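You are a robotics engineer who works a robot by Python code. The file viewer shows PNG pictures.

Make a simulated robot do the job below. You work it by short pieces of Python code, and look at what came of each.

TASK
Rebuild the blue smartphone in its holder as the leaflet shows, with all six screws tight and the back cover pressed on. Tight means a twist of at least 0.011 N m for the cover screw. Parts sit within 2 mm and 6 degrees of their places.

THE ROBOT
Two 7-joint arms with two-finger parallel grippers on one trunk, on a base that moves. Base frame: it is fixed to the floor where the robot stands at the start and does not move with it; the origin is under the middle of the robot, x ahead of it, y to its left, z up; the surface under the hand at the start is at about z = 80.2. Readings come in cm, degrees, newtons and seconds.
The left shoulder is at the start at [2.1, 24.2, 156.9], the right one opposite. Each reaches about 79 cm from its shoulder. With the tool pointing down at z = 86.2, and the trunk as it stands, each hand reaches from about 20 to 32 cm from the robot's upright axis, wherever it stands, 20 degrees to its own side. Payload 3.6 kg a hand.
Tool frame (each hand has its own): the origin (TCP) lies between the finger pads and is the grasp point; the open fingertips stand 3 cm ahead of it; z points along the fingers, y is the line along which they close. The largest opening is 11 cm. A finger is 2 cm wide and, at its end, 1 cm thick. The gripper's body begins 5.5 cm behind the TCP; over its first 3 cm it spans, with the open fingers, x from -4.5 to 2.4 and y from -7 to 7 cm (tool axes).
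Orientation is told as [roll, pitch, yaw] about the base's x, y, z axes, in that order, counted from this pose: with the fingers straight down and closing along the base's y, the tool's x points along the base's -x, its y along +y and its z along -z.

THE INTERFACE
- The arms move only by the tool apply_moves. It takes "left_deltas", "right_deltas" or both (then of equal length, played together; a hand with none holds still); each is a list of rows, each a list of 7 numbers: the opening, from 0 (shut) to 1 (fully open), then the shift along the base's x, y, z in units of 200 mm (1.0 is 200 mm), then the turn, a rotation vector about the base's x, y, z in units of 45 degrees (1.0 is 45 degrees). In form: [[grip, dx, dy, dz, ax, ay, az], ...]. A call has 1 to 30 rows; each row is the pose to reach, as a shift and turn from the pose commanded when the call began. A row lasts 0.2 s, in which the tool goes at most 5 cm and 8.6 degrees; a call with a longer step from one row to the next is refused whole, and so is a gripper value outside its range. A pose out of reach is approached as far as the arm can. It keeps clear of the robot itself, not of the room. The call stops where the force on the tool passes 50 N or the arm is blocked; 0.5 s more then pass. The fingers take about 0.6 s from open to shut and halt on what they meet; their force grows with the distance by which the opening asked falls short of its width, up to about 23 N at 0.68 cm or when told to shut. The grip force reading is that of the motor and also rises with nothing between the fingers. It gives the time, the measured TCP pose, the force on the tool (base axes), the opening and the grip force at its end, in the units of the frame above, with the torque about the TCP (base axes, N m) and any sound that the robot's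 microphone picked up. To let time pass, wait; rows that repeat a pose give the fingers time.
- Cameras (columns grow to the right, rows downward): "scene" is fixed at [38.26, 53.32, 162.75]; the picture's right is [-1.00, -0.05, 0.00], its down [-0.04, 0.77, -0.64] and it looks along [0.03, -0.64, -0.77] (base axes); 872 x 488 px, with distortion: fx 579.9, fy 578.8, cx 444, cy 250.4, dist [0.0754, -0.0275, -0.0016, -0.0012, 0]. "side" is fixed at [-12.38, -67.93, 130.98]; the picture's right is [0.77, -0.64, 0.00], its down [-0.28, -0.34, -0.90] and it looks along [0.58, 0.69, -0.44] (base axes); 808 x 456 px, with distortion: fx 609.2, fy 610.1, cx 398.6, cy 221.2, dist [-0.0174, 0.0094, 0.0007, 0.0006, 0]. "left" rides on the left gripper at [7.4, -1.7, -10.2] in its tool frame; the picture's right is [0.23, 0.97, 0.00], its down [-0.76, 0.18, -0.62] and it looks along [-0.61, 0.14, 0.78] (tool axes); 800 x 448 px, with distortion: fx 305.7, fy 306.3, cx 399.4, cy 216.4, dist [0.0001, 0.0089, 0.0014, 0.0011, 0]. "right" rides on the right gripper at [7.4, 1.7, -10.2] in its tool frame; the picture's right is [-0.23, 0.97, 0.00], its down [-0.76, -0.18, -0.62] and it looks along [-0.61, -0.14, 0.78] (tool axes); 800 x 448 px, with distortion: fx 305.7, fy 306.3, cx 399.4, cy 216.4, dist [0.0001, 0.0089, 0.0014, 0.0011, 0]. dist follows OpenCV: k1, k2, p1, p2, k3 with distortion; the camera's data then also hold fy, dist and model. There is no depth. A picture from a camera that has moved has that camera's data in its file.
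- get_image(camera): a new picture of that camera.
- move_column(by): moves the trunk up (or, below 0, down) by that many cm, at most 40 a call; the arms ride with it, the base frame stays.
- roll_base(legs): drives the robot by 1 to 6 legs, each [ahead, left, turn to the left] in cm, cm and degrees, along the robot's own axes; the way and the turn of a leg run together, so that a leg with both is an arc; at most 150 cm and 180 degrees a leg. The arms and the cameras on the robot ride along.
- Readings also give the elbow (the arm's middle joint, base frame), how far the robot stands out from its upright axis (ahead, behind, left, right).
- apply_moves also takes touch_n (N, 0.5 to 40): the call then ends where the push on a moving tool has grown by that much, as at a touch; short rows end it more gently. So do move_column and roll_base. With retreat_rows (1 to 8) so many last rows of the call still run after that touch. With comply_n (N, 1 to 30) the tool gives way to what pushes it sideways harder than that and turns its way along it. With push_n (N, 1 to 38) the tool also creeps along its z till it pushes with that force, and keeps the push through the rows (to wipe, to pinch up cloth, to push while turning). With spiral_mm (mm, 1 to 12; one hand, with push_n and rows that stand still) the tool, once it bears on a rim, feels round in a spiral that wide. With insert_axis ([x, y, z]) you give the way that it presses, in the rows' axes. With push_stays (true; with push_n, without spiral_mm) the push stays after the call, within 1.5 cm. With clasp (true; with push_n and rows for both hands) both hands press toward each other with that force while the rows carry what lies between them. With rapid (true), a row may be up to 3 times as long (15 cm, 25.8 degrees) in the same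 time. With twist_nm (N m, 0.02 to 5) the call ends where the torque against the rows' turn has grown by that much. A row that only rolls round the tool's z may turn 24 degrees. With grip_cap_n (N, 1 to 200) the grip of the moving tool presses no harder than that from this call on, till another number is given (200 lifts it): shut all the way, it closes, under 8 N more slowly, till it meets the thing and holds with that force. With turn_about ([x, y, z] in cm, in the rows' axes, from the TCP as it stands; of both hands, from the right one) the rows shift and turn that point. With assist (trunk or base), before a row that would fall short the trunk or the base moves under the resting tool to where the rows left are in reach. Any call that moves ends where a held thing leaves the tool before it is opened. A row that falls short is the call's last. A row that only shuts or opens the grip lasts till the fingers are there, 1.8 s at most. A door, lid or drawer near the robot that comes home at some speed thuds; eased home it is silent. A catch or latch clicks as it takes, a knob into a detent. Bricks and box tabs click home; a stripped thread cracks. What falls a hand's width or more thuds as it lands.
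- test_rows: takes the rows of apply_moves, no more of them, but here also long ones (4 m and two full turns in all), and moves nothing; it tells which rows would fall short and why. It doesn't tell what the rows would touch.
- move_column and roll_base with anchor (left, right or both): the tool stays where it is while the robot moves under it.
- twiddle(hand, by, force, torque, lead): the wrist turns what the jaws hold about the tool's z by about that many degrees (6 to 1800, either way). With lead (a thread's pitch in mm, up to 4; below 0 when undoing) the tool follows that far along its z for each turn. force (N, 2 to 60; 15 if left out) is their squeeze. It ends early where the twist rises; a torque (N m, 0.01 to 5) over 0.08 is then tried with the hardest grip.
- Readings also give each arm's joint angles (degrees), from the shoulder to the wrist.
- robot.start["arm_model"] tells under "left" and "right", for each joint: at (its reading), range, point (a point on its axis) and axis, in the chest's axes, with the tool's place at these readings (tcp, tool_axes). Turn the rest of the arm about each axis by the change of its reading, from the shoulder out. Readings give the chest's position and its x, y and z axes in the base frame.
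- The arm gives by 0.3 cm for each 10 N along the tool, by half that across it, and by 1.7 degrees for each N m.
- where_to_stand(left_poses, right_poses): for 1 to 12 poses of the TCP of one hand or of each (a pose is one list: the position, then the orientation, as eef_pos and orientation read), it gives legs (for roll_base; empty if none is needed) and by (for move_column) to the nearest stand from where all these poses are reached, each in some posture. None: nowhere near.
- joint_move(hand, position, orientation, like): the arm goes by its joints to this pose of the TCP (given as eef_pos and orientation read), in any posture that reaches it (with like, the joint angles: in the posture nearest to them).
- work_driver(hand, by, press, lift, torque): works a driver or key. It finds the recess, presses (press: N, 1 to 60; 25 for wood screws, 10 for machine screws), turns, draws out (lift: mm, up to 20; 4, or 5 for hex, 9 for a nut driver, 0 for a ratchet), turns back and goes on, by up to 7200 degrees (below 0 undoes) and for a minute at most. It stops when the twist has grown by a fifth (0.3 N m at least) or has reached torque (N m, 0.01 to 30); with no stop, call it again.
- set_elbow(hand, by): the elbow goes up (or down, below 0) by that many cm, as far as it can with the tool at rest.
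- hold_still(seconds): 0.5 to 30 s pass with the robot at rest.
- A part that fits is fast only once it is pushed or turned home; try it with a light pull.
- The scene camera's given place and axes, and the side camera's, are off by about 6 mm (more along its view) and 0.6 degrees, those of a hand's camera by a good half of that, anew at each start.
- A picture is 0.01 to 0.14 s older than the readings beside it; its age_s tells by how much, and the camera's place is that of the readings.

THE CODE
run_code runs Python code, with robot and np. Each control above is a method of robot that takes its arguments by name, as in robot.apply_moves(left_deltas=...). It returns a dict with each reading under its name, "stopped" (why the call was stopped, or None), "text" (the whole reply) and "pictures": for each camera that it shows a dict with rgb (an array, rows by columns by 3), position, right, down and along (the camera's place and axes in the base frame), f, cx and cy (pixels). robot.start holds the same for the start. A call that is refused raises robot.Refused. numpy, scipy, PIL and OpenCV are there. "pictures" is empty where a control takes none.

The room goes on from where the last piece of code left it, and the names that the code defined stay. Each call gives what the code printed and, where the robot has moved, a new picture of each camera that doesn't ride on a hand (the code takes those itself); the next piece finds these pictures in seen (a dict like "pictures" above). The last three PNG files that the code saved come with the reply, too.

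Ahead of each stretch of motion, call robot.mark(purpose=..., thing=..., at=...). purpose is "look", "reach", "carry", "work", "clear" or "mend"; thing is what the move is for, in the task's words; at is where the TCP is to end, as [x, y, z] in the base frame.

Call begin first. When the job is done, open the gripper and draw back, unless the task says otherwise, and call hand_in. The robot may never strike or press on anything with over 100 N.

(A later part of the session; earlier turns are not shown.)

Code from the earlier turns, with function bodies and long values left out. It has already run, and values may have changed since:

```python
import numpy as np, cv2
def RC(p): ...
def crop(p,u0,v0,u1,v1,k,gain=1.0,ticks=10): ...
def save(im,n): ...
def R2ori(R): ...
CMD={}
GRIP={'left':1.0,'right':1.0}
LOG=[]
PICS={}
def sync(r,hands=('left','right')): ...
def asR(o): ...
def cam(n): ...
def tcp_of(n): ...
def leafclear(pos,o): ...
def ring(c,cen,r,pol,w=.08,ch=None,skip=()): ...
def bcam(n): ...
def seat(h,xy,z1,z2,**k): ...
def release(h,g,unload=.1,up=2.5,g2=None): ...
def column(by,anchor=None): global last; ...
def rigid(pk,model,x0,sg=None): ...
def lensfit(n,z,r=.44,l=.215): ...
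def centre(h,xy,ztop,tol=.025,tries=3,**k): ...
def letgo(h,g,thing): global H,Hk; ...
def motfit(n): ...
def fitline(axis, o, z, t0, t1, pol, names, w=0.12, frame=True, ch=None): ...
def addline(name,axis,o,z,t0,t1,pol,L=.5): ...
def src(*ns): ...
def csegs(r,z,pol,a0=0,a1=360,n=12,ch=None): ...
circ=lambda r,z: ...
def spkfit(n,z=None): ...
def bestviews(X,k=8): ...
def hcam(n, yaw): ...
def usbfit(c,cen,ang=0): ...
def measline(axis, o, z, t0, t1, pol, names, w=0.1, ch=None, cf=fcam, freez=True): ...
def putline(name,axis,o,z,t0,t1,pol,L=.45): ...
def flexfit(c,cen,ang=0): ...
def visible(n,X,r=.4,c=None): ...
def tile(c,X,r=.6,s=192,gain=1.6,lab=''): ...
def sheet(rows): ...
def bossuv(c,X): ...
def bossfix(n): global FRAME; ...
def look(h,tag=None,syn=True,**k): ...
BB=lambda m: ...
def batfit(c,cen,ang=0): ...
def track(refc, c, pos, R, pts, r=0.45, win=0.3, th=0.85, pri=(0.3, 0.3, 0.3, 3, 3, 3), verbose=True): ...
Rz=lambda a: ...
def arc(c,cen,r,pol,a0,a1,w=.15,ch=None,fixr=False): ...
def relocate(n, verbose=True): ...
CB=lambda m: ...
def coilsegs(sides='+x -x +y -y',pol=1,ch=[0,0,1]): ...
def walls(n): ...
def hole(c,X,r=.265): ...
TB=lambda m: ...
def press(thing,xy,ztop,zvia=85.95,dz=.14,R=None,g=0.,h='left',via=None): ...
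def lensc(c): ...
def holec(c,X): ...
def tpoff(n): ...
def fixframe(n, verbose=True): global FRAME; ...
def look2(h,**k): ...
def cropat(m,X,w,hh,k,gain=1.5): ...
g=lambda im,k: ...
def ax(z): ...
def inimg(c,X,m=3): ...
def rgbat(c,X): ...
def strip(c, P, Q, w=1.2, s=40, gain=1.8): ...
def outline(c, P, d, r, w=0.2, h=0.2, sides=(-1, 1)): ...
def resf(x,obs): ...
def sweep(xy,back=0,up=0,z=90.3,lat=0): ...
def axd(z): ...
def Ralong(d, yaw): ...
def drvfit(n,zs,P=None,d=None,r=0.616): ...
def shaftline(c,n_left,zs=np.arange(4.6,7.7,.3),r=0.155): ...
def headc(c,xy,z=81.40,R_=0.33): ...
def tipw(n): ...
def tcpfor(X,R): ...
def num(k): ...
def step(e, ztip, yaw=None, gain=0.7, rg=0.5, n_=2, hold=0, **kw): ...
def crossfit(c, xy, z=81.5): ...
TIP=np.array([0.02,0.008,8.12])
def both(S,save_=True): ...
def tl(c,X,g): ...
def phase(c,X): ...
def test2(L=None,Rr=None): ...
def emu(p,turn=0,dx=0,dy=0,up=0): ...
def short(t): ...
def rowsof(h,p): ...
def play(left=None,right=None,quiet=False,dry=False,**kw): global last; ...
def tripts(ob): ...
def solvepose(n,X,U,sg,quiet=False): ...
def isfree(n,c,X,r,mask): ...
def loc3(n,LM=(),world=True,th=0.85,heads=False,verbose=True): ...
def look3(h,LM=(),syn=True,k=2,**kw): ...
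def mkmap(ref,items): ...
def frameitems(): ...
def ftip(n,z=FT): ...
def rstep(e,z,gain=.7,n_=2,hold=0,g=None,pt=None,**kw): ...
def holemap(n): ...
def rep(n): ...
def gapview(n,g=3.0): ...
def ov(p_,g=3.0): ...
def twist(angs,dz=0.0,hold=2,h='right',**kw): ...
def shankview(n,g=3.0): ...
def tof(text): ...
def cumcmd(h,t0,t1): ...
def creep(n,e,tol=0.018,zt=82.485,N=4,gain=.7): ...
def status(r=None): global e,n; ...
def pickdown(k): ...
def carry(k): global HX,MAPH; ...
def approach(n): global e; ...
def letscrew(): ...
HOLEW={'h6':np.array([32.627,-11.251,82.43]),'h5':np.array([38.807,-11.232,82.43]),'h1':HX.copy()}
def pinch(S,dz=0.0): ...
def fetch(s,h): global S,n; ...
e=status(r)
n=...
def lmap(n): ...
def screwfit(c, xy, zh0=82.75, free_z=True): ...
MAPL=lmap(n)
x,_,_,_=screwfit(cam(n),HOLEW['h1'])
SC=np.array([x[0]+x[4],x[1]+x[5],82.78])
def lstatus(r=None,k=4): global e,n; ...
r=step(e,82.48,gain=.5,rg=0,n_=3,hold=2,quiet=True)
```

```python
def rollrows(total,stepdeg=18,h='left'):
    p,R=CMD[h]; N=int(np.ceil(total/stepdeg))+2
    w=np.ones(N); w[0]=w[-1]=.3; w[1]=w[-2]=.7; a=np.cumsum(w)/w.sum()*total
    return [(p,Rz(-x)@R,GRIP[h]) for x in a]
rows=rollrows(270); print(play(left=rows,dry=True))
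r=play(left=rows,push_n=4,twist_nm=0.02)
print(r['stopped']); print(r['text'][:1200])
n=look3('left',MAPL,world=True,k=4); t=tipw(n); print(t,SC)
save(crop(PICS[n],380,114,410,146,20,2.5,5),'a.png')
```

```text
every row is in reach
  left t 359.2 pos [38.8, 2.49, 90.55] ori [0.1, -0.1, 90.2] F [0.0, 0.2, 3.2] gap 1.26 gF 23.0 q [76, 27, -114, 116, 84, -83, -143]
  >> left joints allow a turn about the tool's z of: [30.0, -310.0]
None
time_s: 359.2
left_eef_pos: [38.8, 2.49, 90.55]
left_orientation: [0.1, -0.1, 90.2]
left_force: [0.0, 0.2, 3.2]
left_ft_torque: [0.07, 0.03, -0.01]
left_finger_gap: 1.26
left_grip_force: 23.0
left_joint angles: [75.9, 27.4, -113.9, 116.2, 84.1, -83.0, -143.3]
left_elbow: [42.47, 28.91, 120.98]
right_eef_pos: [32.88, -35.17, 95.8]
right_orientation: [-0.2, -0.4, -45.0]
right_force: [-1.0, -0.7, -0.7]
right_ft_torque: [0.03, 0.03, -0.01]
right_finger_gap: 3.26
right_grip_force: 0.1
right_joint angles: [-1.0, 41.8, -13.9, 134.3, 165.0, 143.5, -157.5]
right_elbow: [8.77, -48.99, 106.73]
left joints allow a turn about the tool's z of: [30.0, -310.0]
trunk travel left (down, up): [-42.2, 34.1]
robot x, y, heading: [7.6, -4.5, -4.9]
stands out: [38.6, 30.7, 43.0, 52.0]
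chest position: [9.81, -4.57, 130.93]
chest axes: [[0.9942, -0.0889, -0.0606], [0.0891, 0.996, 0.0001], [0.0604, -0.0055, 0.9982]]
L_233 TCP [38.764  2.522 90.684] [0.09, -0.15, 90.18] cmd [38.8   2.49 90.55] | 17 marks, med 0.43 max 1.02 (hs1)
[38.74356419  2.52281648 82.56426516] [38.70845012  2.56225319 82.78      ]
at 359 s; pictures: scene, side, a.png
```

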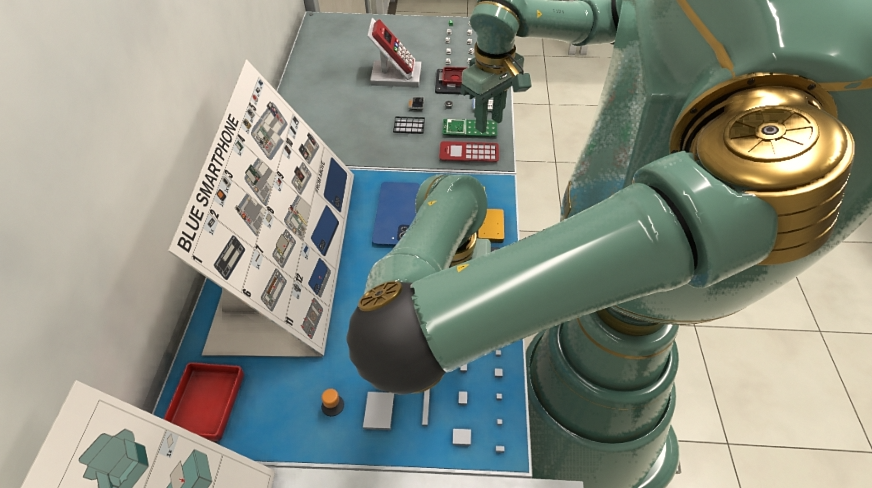

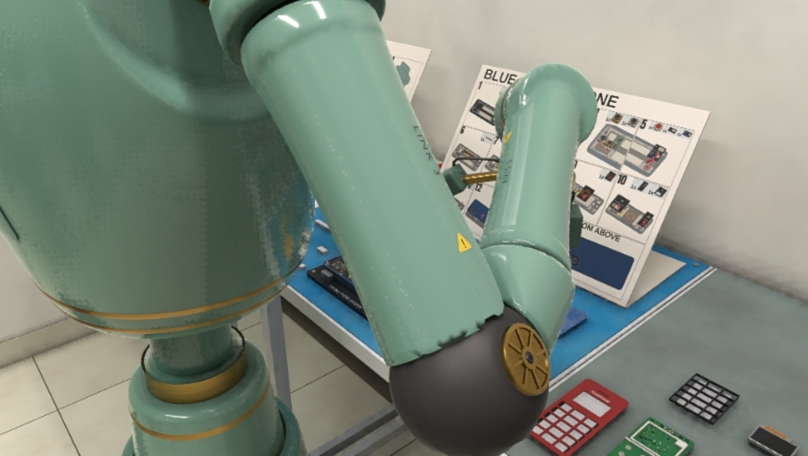

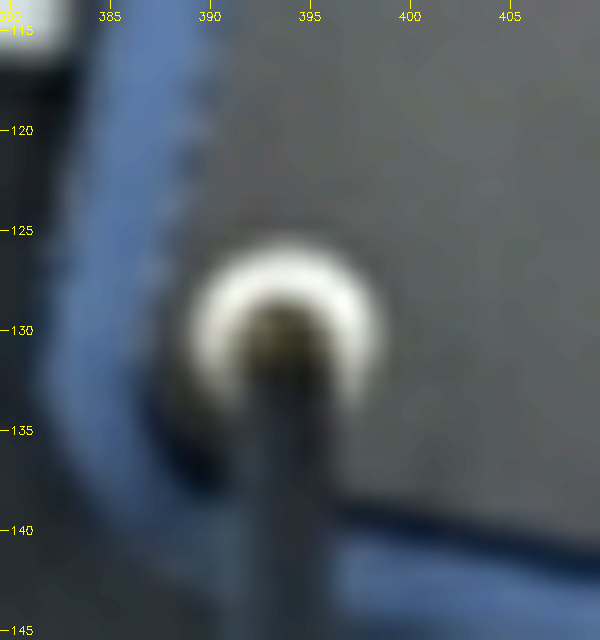

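```python
p,R=CMD['left']
def backrows(total,up,h='left',stepdeg=22,d=(0,0)):
    p,R=CMD[h]; q=p+[d[0],d[1],up]; N=int(np.ceil(total/stepdeg))+2
    w=np.ones(N); w[0]=w[-1]=.3; w[1]=w[-2]=.7; a=np.cumsum(w)/w.sum()*total
    return [(p+[0,0,up*.55],R,GRIP[h]),(q,R,GRIP[h])]+[(q,Rz(x)@R,GRIP[h]) for x in a]
r=play(left=backrows(270,0.95))
lstatus(r,k=10)
x,cost,co,im=screwfit(cam(n),SC); print(x.round(3),round(cost,1),co.round(0))
save(cv2.resize(np.clip(im*2.2,0,255).astype(np.uint8),(640,320),interpolation=cv2.INTER_CUBIC),'b.png')
```

```text
left t 362.9 pos [38.81, 2.3, 91.47] ori [-0.1, 0.1, -0.1] F [-0.2, 0.5, -0.5] gap 1.26 gF 22.7 q [70, 30, -106, 117, 85, -90, 126]
  >> left joints allow a turn about the tool's z of: [300.0, -40.0]
tip [38.768  2.54  83.327] e [-0.06   0.022] ori [-0.13  0.09 -0.16] (None, [-0.2, 0.5, -0.5], [0.02, 0.0, 0.0])
[38.724  2.538 82.703 12.221 -0.007  0.022] 25.4 [ 73.  60. -14. -30.  30.]
at 363 s; pictures: scene, side, a.png, b.png
```

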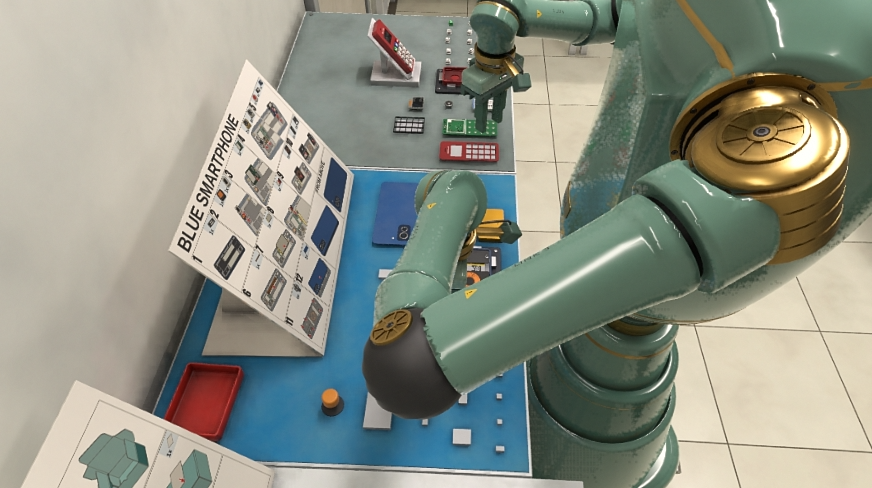

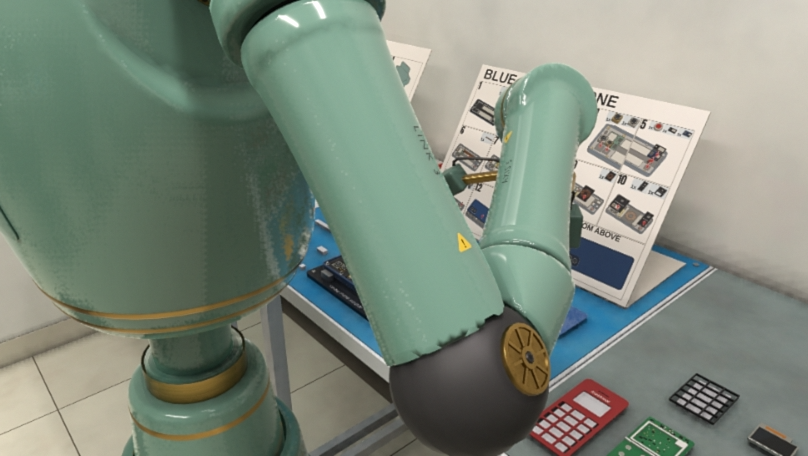

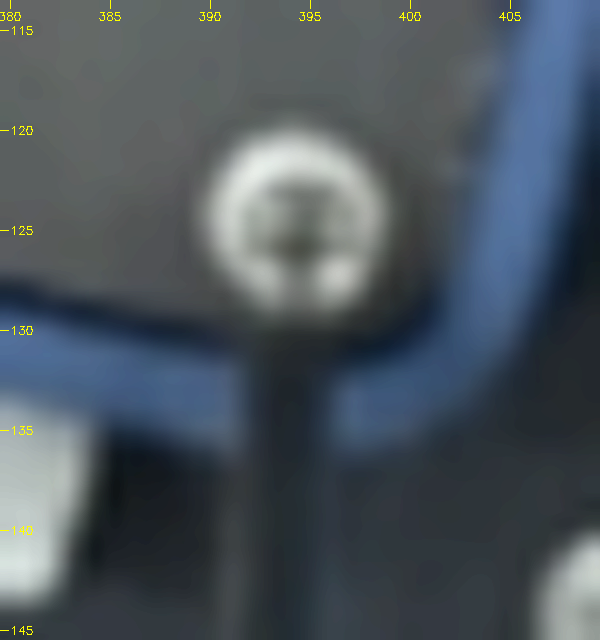

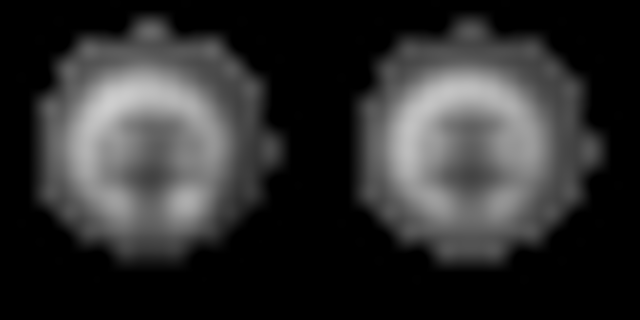

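```python
robot.mark(purpose='work',thing='cover screw',at=[38.75,2.55,90.5])
r=robot.work_driver(hand='left',by=1800,press=7,lift=4,torque=0.016)
last=r
print(r['text'])
sync(r,['left'])
lstatus(r)
```

```text
time_s: 424.7
left_eef_pos: [38.83, 2.38, 90.49]
left_orientation: [-0.4, 0.1, 114.0]
left_force: [-0.1, 0.8, 2.8]
left_ft_torque: [0.0, 0.02, 0.03]
left_finger_gap: 1.26
left_grip_force: 22.8
left_joint angles: [78.8, 26.0, -117.4, 116.2, 83.3, -79.6, -118.7]
left_elbow: [42.9, 28.23, 121.76]
right_eef_pos: [32.89, -35.16, 95.8]
right_orientation: [-0.2, -0.4, -45.0]
right_force: [0.6, 0.7, 0.5]
right_ft_torque: [0.03, -0.04, 0.0]
right_finger_gap: 3.26
right_grip_force: 0.1
right_joint angles: [-1.0, 41.8, -13.9, 134.3, 165.0, 143.6, -157.5]
right_elbow: [8.77, -48.99, 106.73]
trunk travel left (down, up): [-42.2, 34.1]
robot x, y, heading: [7.6, -4.5, -4.9]
stands out: [38.9, 30.7, 42.5, 52.0]
chest position: [9.83, -4.57, 130.93]
chest axes: [[0.9942, -0.0889, -0.0608], [0.0891, 0.996, 0.0001], [0.0605, -0.0055, 0.9982]]
turned: 51.0
stopped: the twist has grown
tip [38.867  2.444 82.456] e [-0.158  0.118] ori [ -0.38   0.12 114.  ] (None, [-0.1, 0.8, 2.8], [0.0, 0.02, 0.03])
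at 425 s; pictures: scene, side, a.png
```

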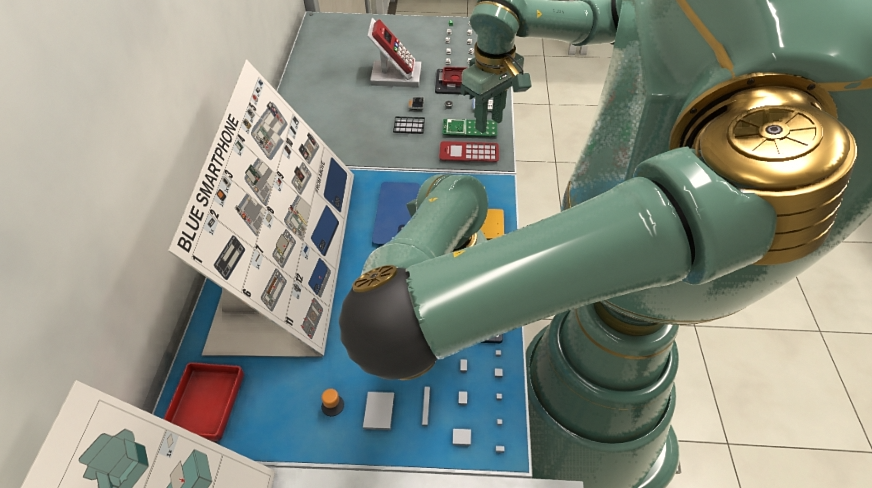

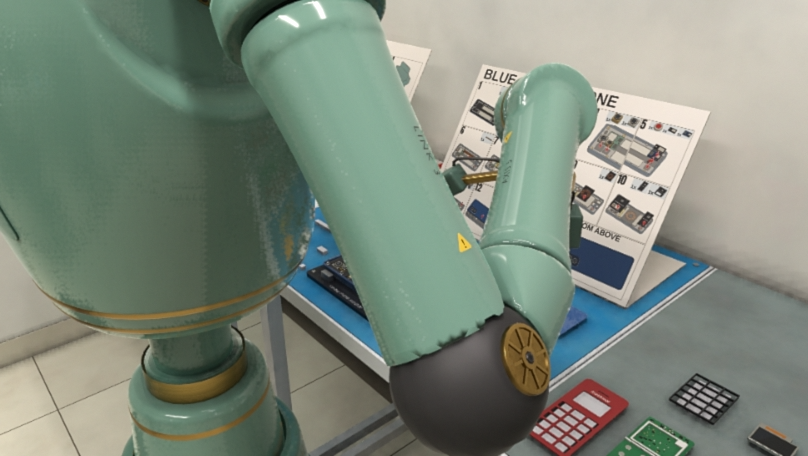

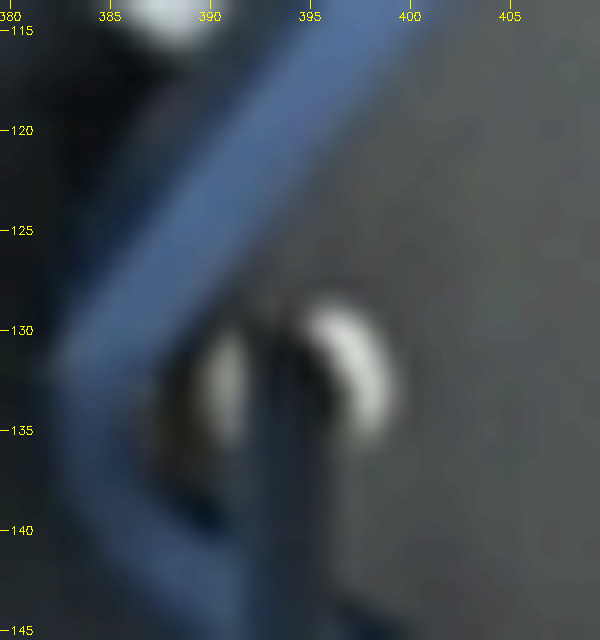

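```python
print(n, PICS[n].keys())
im=np.clip(PICS[n]['rgb'].astype(float)*1.8,0,255).astype(np.uint8)
from PIL import Image
Image.fromarray(im).resize((1600,896),Image.LANCZOS).save('b.png')
save(crop(PICS[n],350,90,440,170,10,2.5,10),'a.png')
print(loc3(n,MAPL,world=False))
print(tcp_of('L_234'), PICS['L_234'].get('eef'))
for a in LOG[-6:]:
    print(a[1]); print(a[2][:420]); print('..')
```

```text
L_235 dict_keys(['position', 'right', 'down', 'along', 'f', 'cx', 'cy', 'fy', 'dist', 'model', 'age_s', 'rgb', 'eef', 'cmd', 'gap', 'posall', 'hand'])
L_235 TCP [38.811  2.459 90.576] [-0.38, 0.12, 114.0] cmd [38.83  2.38 90.49] | 7 marks, med 0.56 max 1.33 (mc2)
(array([38.81068972,  2.45935701, 90.57575571]), array([[ 0.40671641, -0.91352908,  0.0068102 ],
       [-0.91355222, -0.40672064,  0.00081478],
       [ 0.00202552, -0.00655286, -0.99997648]]))
(array([38.80135935,  2.55093255, 91.44697818]), array([[-0.99999496,  0.00273229, -0.00161405],
       [ 0.00273604,  0.99999355, -0.00232491],
       [ 0.00160769, -0.00232931, -0.99999599]])) (array([38.81,  2.3 , 91.47]), array([-0.1,  0.1, -0.1]))
{}
time_s: 352.8
left_eef_pos: [38.9, 2.48, 92.03]
left_orientation: [0.0, 0.1, 0.0]
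left_force: [-0.3, 0.0, 0.1]
left_ft_torque: [0.01, 0.0, -0.02]
left_finger_gap: 1.26
left_grip_force: 23.2
left_joint angles: [68.3, 30.6, -102.7, 118.0, 86.8, -94.6, 126.5]
left_elbow: [40.31, 30.5, 117.96]
right_eef_pos: [32.9, -35.16, 95.83]
right_orientation: [-0.2, -0.4, -45.0]
right_force: [-0.2, -1.2, 0.0]
right_ft_torque: [0.0,
..
{}
time_s: 353.7
left_eef_pos: [38.82, 2.32, 91.14]
left_orientation: [0.0, 0.1, -0.1]
left_force: [0.5, -0.4, -0.6]
left_ft_torque: [-0.02, -0.01, 0.03]
left_finger_gap: 1.26
left_grip_force: 23.2
left_joint angles: [67.0, 30.3, -103.0, 116.7, 85.2, -93.7, 125.6]
left_elbow: [40.15, 30.57, 117.41]
right_eef_pos: [32.9, -35.16, 95.82]
right_orientation: [-0.2, -0.4, -45.0]
right_force: [-0.1, -0.4, 0.0]
right_ft_torque:
..
{}
time_s: 354.3
left_eef_pos: [38.72, 2.46, 91.09]
left_orientation: [0.0, 0.1, -0.1]
left_force: [0.3, -0.4, -0.2]
left_ft_torque: [0.03, -0.03, 0.01]
left_finger_gap: 1.26
left_grip_force: 22.9
left_joint angles: [66.8, 30.4, -103.1, 116.8, 84.9, -93.5, 125.7]
left_elbow: [39.82, 30.46, 116.99]
right_eef_pos: [32.9, -35.16, 95.82]
right_orientation: [-0.2, -0.4, -45.0]
right_force: [-0.6, 0.0, -0.4]
right_ft_torque: 
..
{}
time_s: 355.4
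left_eef_pos: [38.8, 2.5, 90.6]
left_orientation: [0.0, 0.1, 0.0]
left_force: [0.7, 0.8, 2.4]
left_mean force: [-0.04, -0.13, 2.25]
left_ft_torque: [0.0, -0.01, 0.0]
left_finger_gap: 1.26
left_grip_force: 22.8
left_joint angles: [66.4, 30.3, -103.1, 116.3, 84.4, -93.3, 125.4]
left_elbow: [39.95, 30.11, 117.23]
right_eef_pos: [32.89, -35.16, 95.82]
right_orientation: [-0.2, -0.4, -45.0]
right_force: [-1.
..
{'push_n': 4, 'twist_nm': 0.02}
time_s: 359.2
left_eef_pos: [38.8, 2.49, 90.55]
left_orientation: [0.1, -0.1, 90.2]
left_force: [0.0, 0.2, 3.2]
left_ft_torque: [0.07, 0.03, -0.01]
left_finger_gap: 1.26
left_grip_force: 23.0
left_joint angles: [75.9, 27.4, -113.9, 116.2, 84.1, -83.0, -143.3]
left_elbow: [42.47, 28.91, 120.98]
right_eef_pos: [32.88, -35.17, 95.8]
right_orientation: [-0.2, -0.4, -45.0]
right_force: [-1.0, -0.7, -0.7]
right_ft_torque: 
..
{}
time_s: 362.9
left_eef_pos: [38.81, 2.3, 91.47]
left_orientation: [-0.1, 0.1, -0.1]
left_force: [-0.2, 0.5, -0.5]
left_ft_torque: [0.02, 0.0, 0.0]
left_finger_gap: 1.26
left_grip_force: 22.7
left_joint angles: [70.5, 29.9, -106.4, 117.3, 85.4, -90.5, 126.0]
left_elbow: [40.68, 30.13, 118.57]
right_eef_pos: [32.9, -35.17, 95.79]
right_orientation: [-0.2, -0.4, -45.0]
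right_force: [-1.4, -0.6, 0.1]
right_ft_torque: [0.
..
at 425 s; pictures: b.png, a.png
```

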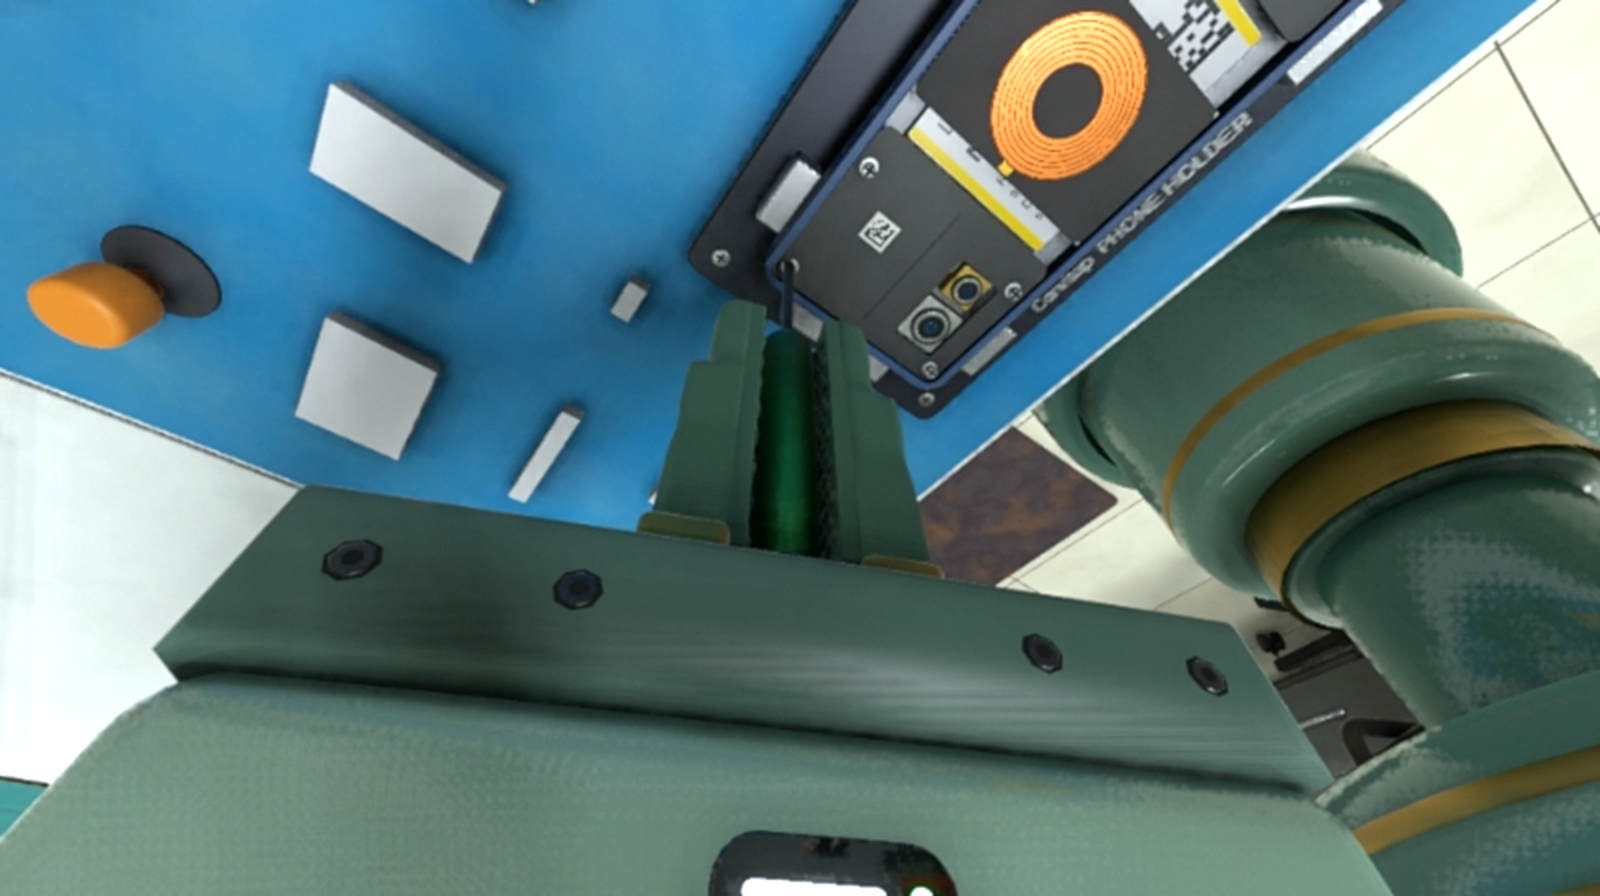

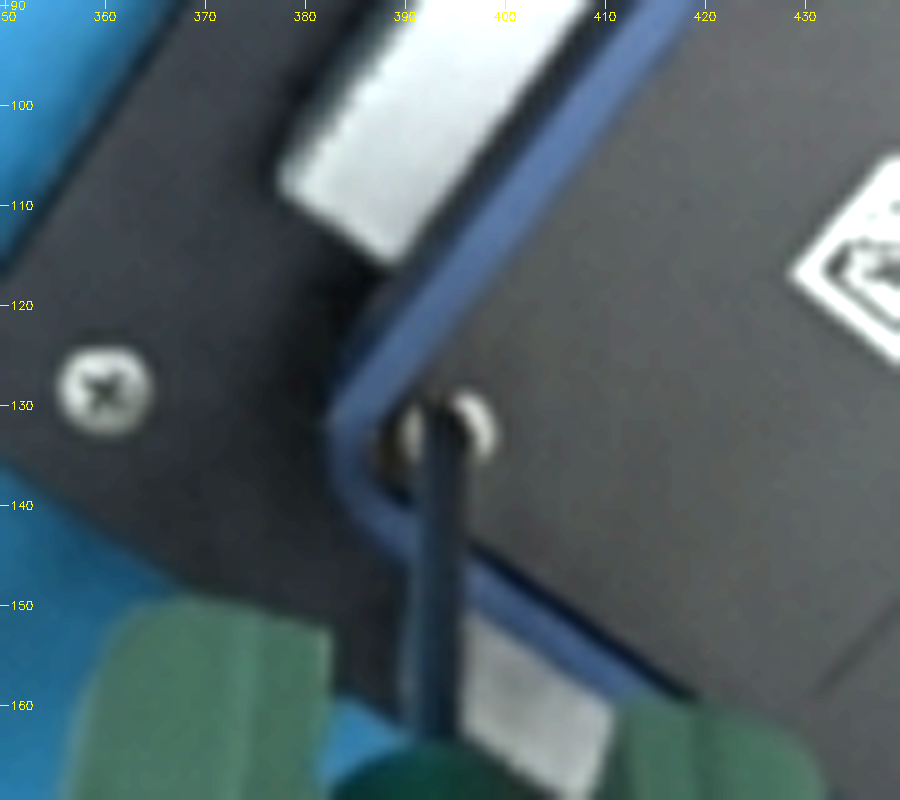

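```python
r=robot.get_image(camera='left'); print(r.keys()); print(r['text'][:600])
```

```text
dict_keys(['stopped', 'text', 'taken', 'pictures'])
taken
at 425 s; pictures: none, as the robot has not moved
```

```python
r=robot.hold_still(seconds=2); print(r['text'][:420])
T=[];Z=[]
for i in range(8):
    r=robot.hold_still(seconds=0.5); T.append(r['left_ft_torque']); Z.append(r['left_eef_pos'])
print(np.array(T).T, np.mean(T,0), np.mean(Z,0))
print(robot.start['arm_model']['left'])
```

```text
time_s: 426.7
left_eef_pos: [38.83, 2.4, 90.48]
left_orientation: [-0.4, 0.2, 114.0]
left_force: [0.1, -0.5, 1.8]
left_mean force: [0.03, -0.21, 2.3]
left_ft_torque: [-0.03, 0.03, 0.02]
left_finger_gap: 1.26
left_grip_force: 22.7
left_joint angles: [78.7, 26.1, -117.4, 116.2, 83.2, -79.6, -118.7]
left_elbow: [42.9, 28.23, 121.76]
right_eef_pos: [32.89, -35.17, 95.8]
right_orientation: [-0.2, -0.4, -45.0]
right_force:
[[ 0.    0.   -0.01  0.01 -0.03  0.02  0.01  0.05]
 [-0.01 -0.01  0.   -0.02  0.    0.02  0.01  0.02]
 [-0.03  0.02  0.03  0.01  0.    0.02 -0.01 -0.01]] [0.00625 0.00125 0.00375] [38.82  2.4  90.48]
{'at': [20.07, -5.44, -27.1, 80.41, 48.53, -125.38, 72.19], 'range': [[-66.0, 170.0], [-23.0, 147.0], [-147.0, 147.0], [2.0, 144.0], [-164.0, 164.0], [-164.0, 164.0], [-172.0, 172.0]], 'point': [[1.95, 17.38, 0.02], [1.95, 24.18, 0.02], [5.15, 23.29, -8.73], [15.02, 19.9, -28.14], [23.59, 15.58, -29.28], [40.56, 6.51, -25.64], [40.57, 6.51, -31.14]], 'axis': [[0.0, -1.0, 0.0001], [0.9392, 0.0, 0.3435], [-0.3419, 0.0949, 0.9349], [-0.4569, -0.8862, -0.0772], [-0.8667, 0.463, -0.1857], [-0.8254, -0.2649, 0.4985], [-0.0021, 0.0, 1.0]], 'slides': [False, False, False, False, False, False, False], 'tcp': [40.6, 6.51, -44.64], 'tool_axes': [[-1.0, -0.0001, -0.002], [-0.0001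, 1.0, 0.0], [0.0021, 0.0, -1.0]]}
at 431 s; pictures: scene, side
```

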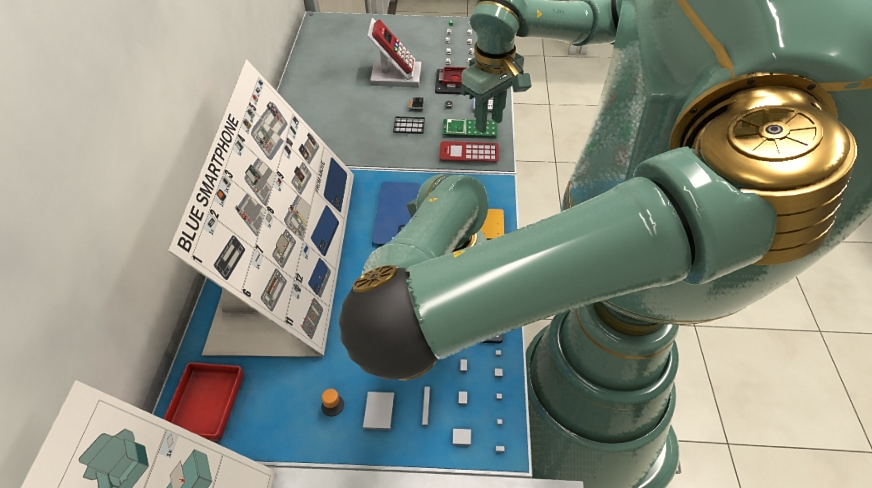

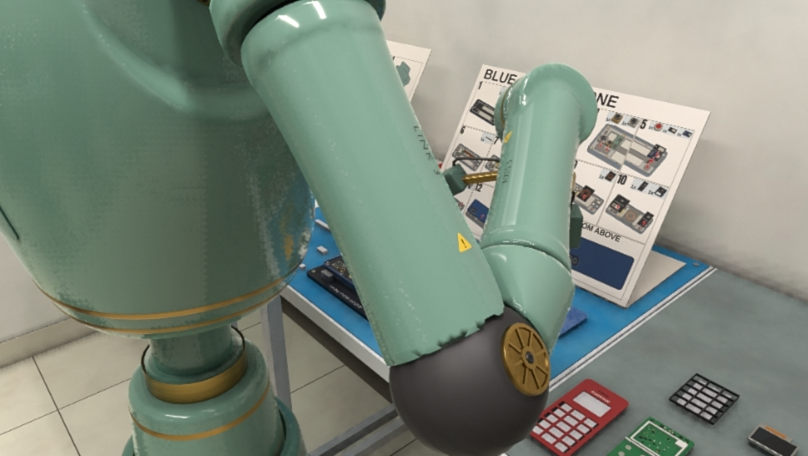

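```python
CMD['left']=(np.array([38.82,2.45,90.56]),CMD['left'][1])
robot.mark(purpose='work',thing='cover screw',at=[38.8,2.5,92.1])
rows=backrows(270,1.5)
print(play(left=rows,dry=True))
r=play(left=rows)
lstatus(r)
c=cam(n); ims=[]
for k,xy in (('h1',(38.72,2.54)),('h3',(38.71,-1.2)),('h2',(32.54,2.57)),('h4',(32.53,-1.19))):
    x,cost,co,img=screwfit(c,np.array(xy)); print(k,x.round(3),round(cost,1)); ims.append(img)
save(crop(PICS[n],370,95,420,145,16,2.2,10),'a.png')
```

```text
every row is in reach
  left t 434.5 pos [39.05, 2.39, 92.11] ori [-0.1, 0.1, 24.1] F [0.5, 0.0, 0.4] gap 1.26 gF 22.8 q [75, 29, -111, 118, 86, -86, 151]
  >> left joints allow a turn about the tool's z of: [320.0, -20.0]
tip [38.887  2.433 83.881] e [-0.179  0.13 ] ori [-0.04  0.11 23.88] (None, [0.5, 0.0, 0.4], [0.04, 0.05, 0.02])
h1 [ 38.762   2.513  82.739 -38.422  -0.006   0.009] 27.7
h3 [38.732 -1.236 82.854  3.569 -0.008  0.027] 31.9
h2 [32.577  2.567 82.736  7.115 -0.019 -0.003] 24.4
h4 [32.32  -1.645 87.24  35.455  0.071  0.007] 462.0
at 435 s; pictures: scene, side, a.png
```

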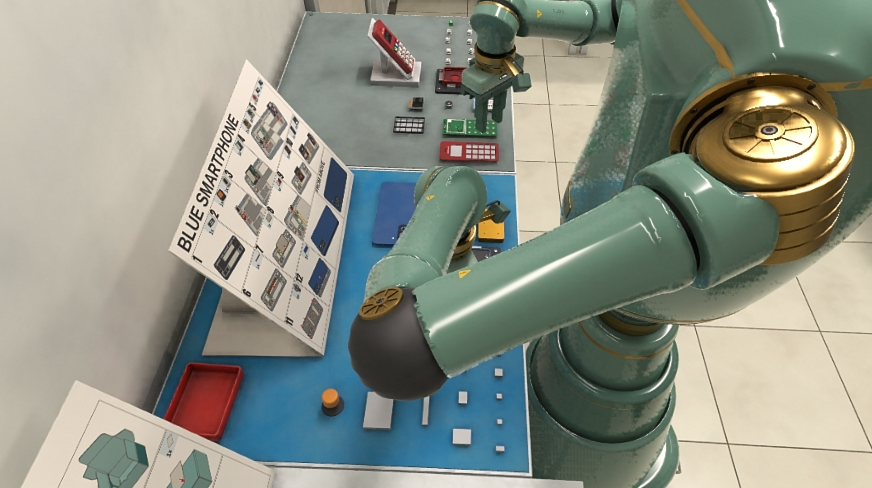

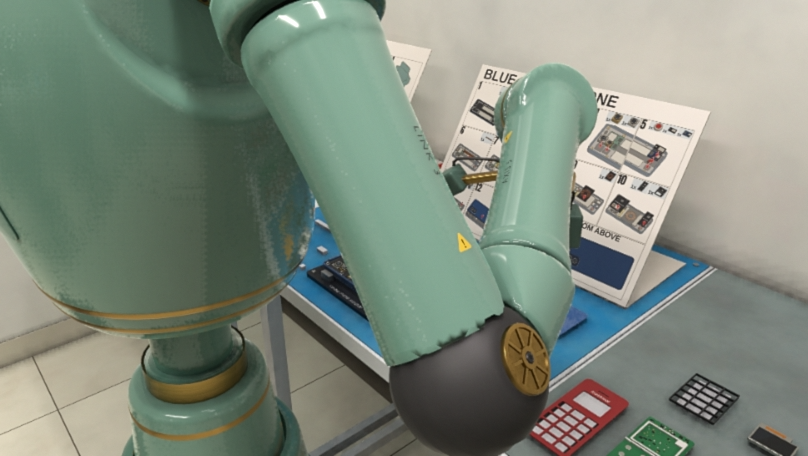

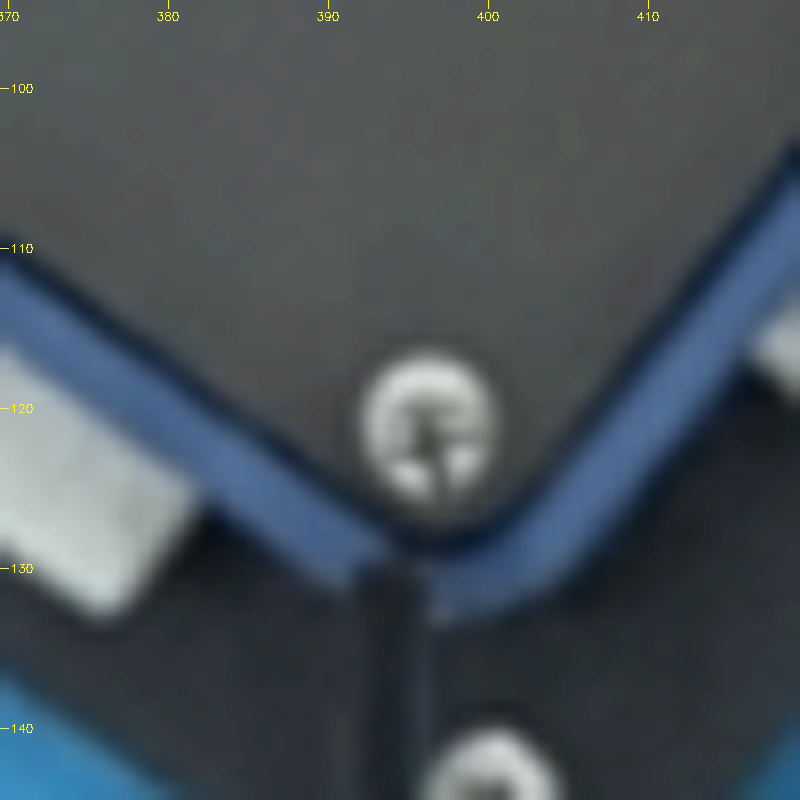

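```python
SC=np.array([38.755,2.52,82.72]); e=SC[:2]-tipw(n)[:2]
robot.mark(purpose='work',thing='cover screw',at=[38.75,2.52,90.6])
r=step(e,83.05,gain=0.9,rg=0,n_=3)
lstatus(r)
```

```text
left t 435.6 pos [38.75, 2.34, 91.11] ori [-0.2, 0.1, 24.3] F [0.7, 0.3, 0.1] gap 1.26 gF 22.4 q [74, 28, -111, 117, 85, -86, 151]
  >> left joints allow a turn about the tool's z of: [320.0, -20.0]
tip [38.742  2.448 83.083] e [0.013 0.072] ori [-0.08  0.05 24.11] (None, [0.7, 0.3, 0.1], [-0.04, -0.02, 0.02])
at 436 s; pictures: scene, side, a.png
```

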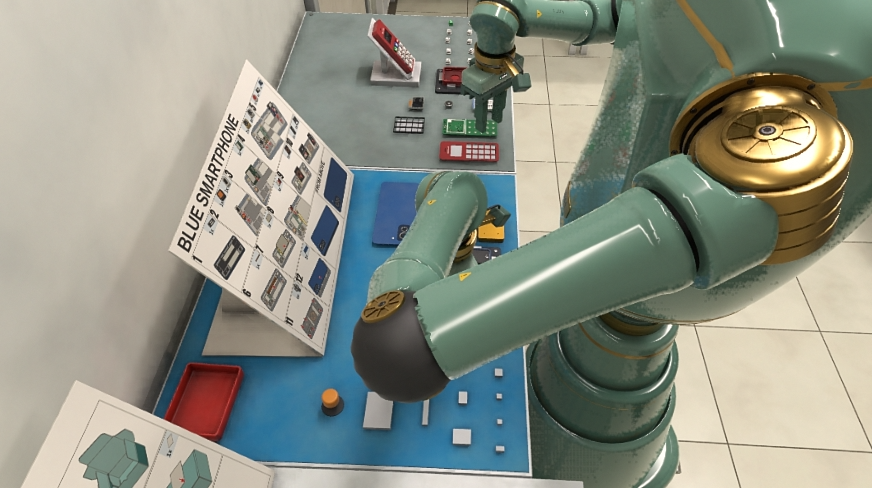

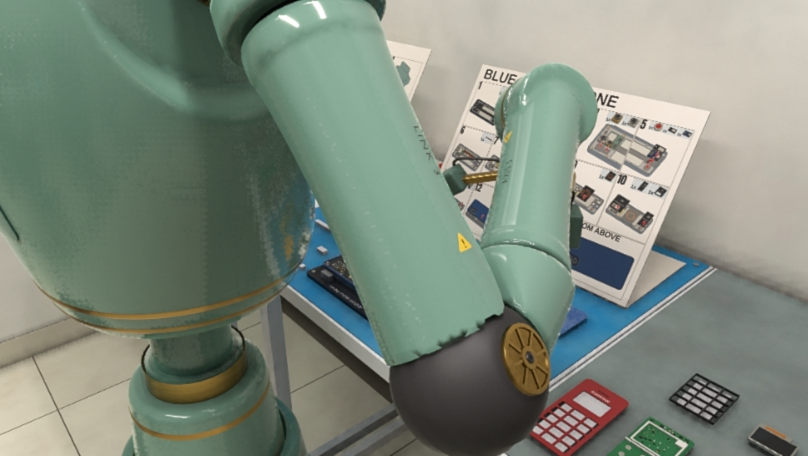

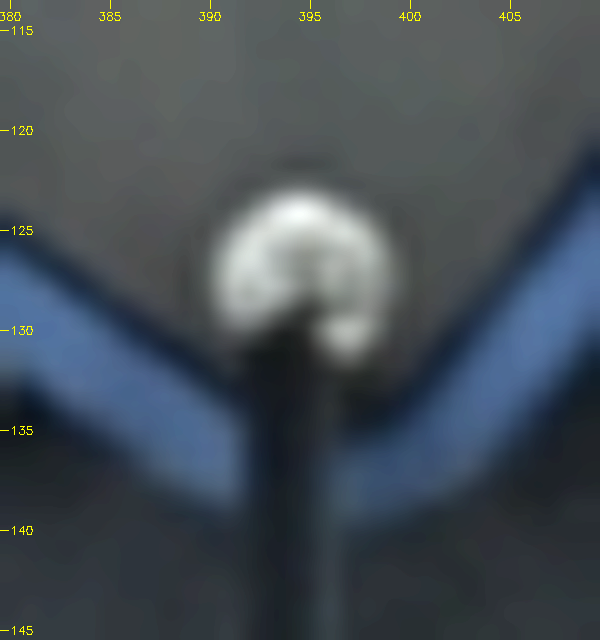

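```python
r=step(e,82.52,gain=0.7,rg=0,n_=2,hold=2)
lstatus(r)
def rollrows2(total,slow=90,s1=8,s2=15,h='left'):
    p,R=CMD[h]; a=[3.]
    while a[-1]<total-1e-6:
        a.append(min(total,a[-1]+(s1 if a[-1]<slow else s2)))
    return [(p,Rz(-x)@R,GRIP[h]) for x in a]
rows=rollrows2(305); print(len(rows),play(left=rows,dry=True))
```

```text
left t 436.5 pos [38.76, 2.43, 90.62] ori [-0.3, 0.1, 24.3] F [0.5, -0.3, 0.9] gap 1.26 gF 22.7 q [74, 28, -111, 116, 84, -85, 150]
  >> left_mean force: [0.21, -0.69, 0.59]
  >> right_mean force: [-0.32, 0.46, 0.23]
  >> left joints allow a turn about the tool's z of: [320.0, -20.0]
tip [38.708  2.532 82.513] e [ 0.047 -0.012] ori [-0.15  0.07 24.23] ([0.21, -0.69, 0.59], [0.5, -0.3, 0.9], [-0.01, -0.03, -0.01])
27 every row is in reach
at 437 s; pictures: scene, side, a.png
```

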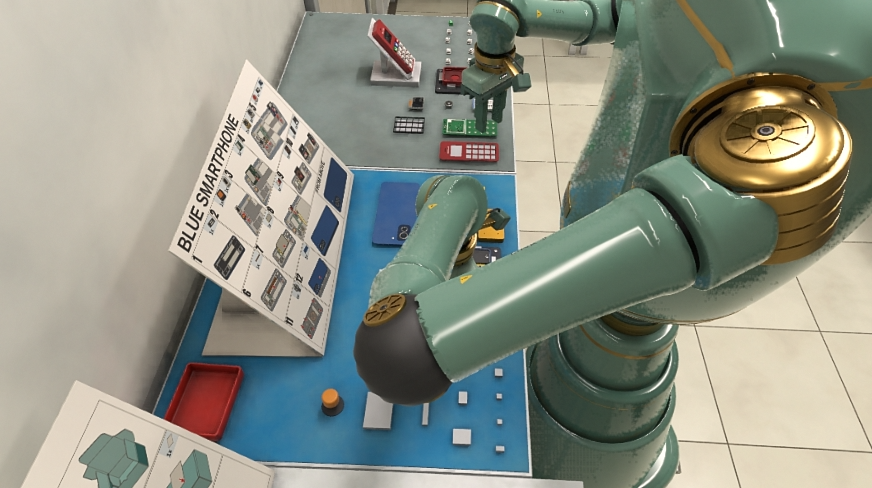

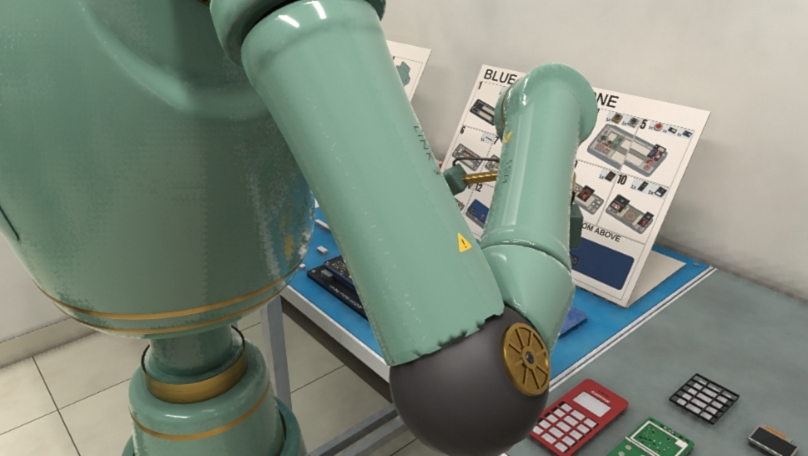

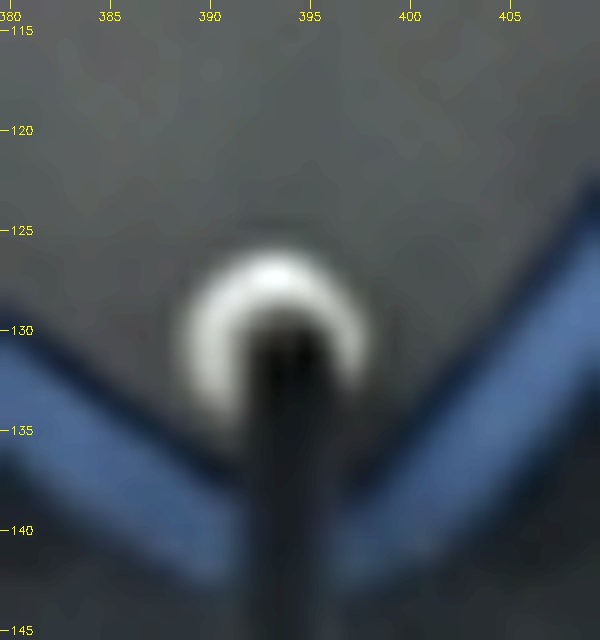

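```python
r=play(left=rows,push_n=4,twist_nm=0.02)
print(r['text'][:300]); print(r['stopped'])
lstatus(r)
```

```text
left t 442.3 pos [38.72, 2.4, 90.59] ori [-0.7, 0.5, 78.8] F [0.2, -1.4, 4.9] gap 1.26 gF 23.3 q [84, 24, -124, 117, 82, -73, -153]
  >> left joints allow a turn about the tool's z of: [20.0, -320.0]
time_s: 442.3
left_eef_pos: [38.72, 2.4, 90.59]
left_orientation: [-0.7, 0.5, 78.8]
left_force: [0.2, -1.4, 4.9]
left_ft_torque: [-0.11, -0.06, 0.01]
left_finger_gap: 1.26
left_grip_force: 23.3
left_joint angles: [83.9, 23.9, -123.6, 116.8, 81.9, -72.6, -152.9]
left_elbow: [43.49, 27.17, 124.03]
rig
None
tip [38.78   2.499 82.521] e [-0.025  0.021] ori [-0.65  0.48 78.79] (None, [0.2, -1.4, 4.9], [-0.11, -0.06, 0.01])
at 442 s; pictures: scene, side, a.png
```

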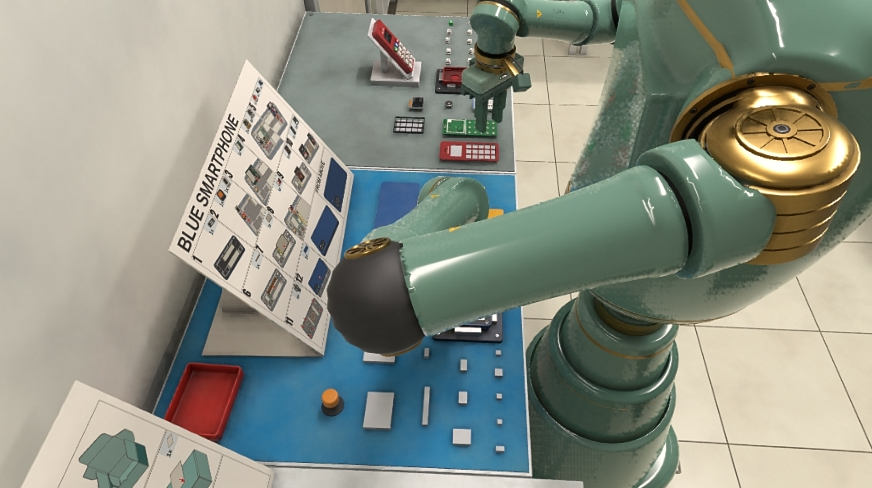

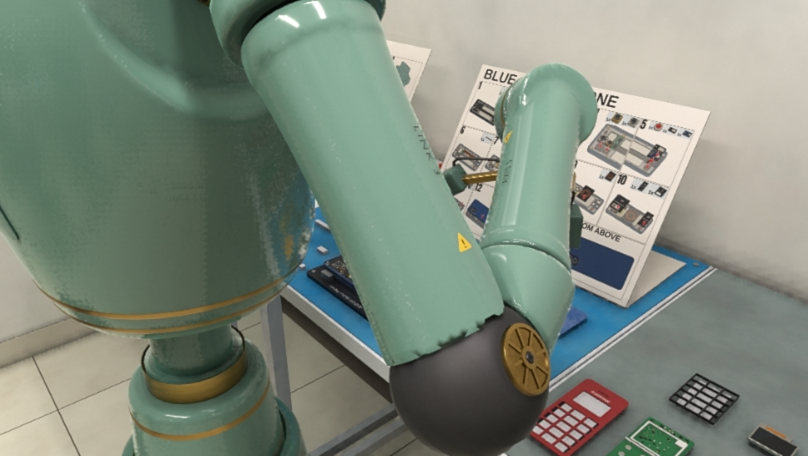

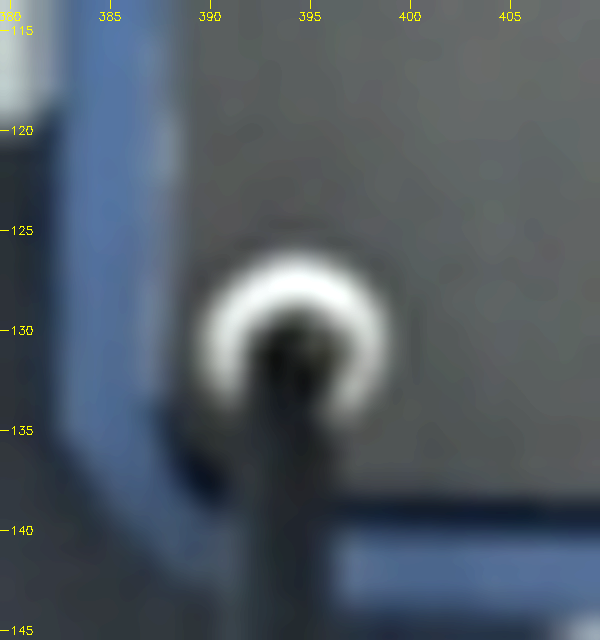

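```python
def level(R,yaw=None):
    y=R2ori(R)[2] if yaw is None else yaw
    return asR(y)
print(np.round(R2ori(asR(78.8)),2))
def back2(total,ztip,xy,stepdeg=22):
    p,R=CMD['left']; y=R2ori(R)[2]; R1=asR(y); N=int(np.ceil(total/stepdeg))+2
    w=np.ones(N); w[0]=w[-1]=.3; w[1]=w[-2]=.7; a=np.cumsum(w)/w.sum()*total
    t=p+R@TIP; X=np.r_[xy[:2],ztip]; g=GRIP['left']
    rows=[(p+[0,0,.45],R,g),(tcpfor(np.r_[t[:2],max(ztip,t[2]+.6)],R1),R1,g)]
    for i,x in enumerate(a):
        f=min(1,(i+1)/4); Rn=Rz(x)@R1; rows.append((tcpfor(np.r_[t[:2]*(1-f)+f*X[:2],max(ztip,t[2]+.6)],Rn),Rn,g))
    return rows
rows=back2(305,83.8,SC[:2]+[-.08,.05])
r=play(left=rows)
lstatus(r)
c=cam(n)
for k,xy in (('h1',(38.74,2.53)),('h3',(38.71,-1.2)),('h2',(32.54,2.57))):
    x,cost,co,img=screwfit(c,np.array(xy)); print(k,x.round(3),round(cost,1))
save(crop(PICS[n],380,108,410,140,24,2.0,5),'a.png')
```

```text
[ 0.   0.  78.8]
  left t 446.2 pos [38.74, 2.47, 91.83] ori [0.6, -0.3, 24.3] F [0.0, -1.2, -0.1] gap 1.26 gF 23.3 q [78, 27, -114, 117, 86, -84, 152]
  >> left joints allow a turn about the tool's z of: [320.0, -20.0]
tip [38.744  2.626 83.583] e [ 0.011 -0.106] ori [ 0.6  -0.26 24.23] (None, [0.0, -1.2, -0.1], [0.03, -0.01, -0.03])
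h1 [38.756  2.526 82.697 25.33  -0.019  0.022] 27.8
h3 [38.726 -1.224 82.836  6.905 -0.009  0.022] 38.1
h2 [32.571  2.576 82.749  9.966 -0.005 -0.003] 25.2
at 446 s; pictures: scene, side, a.png
```

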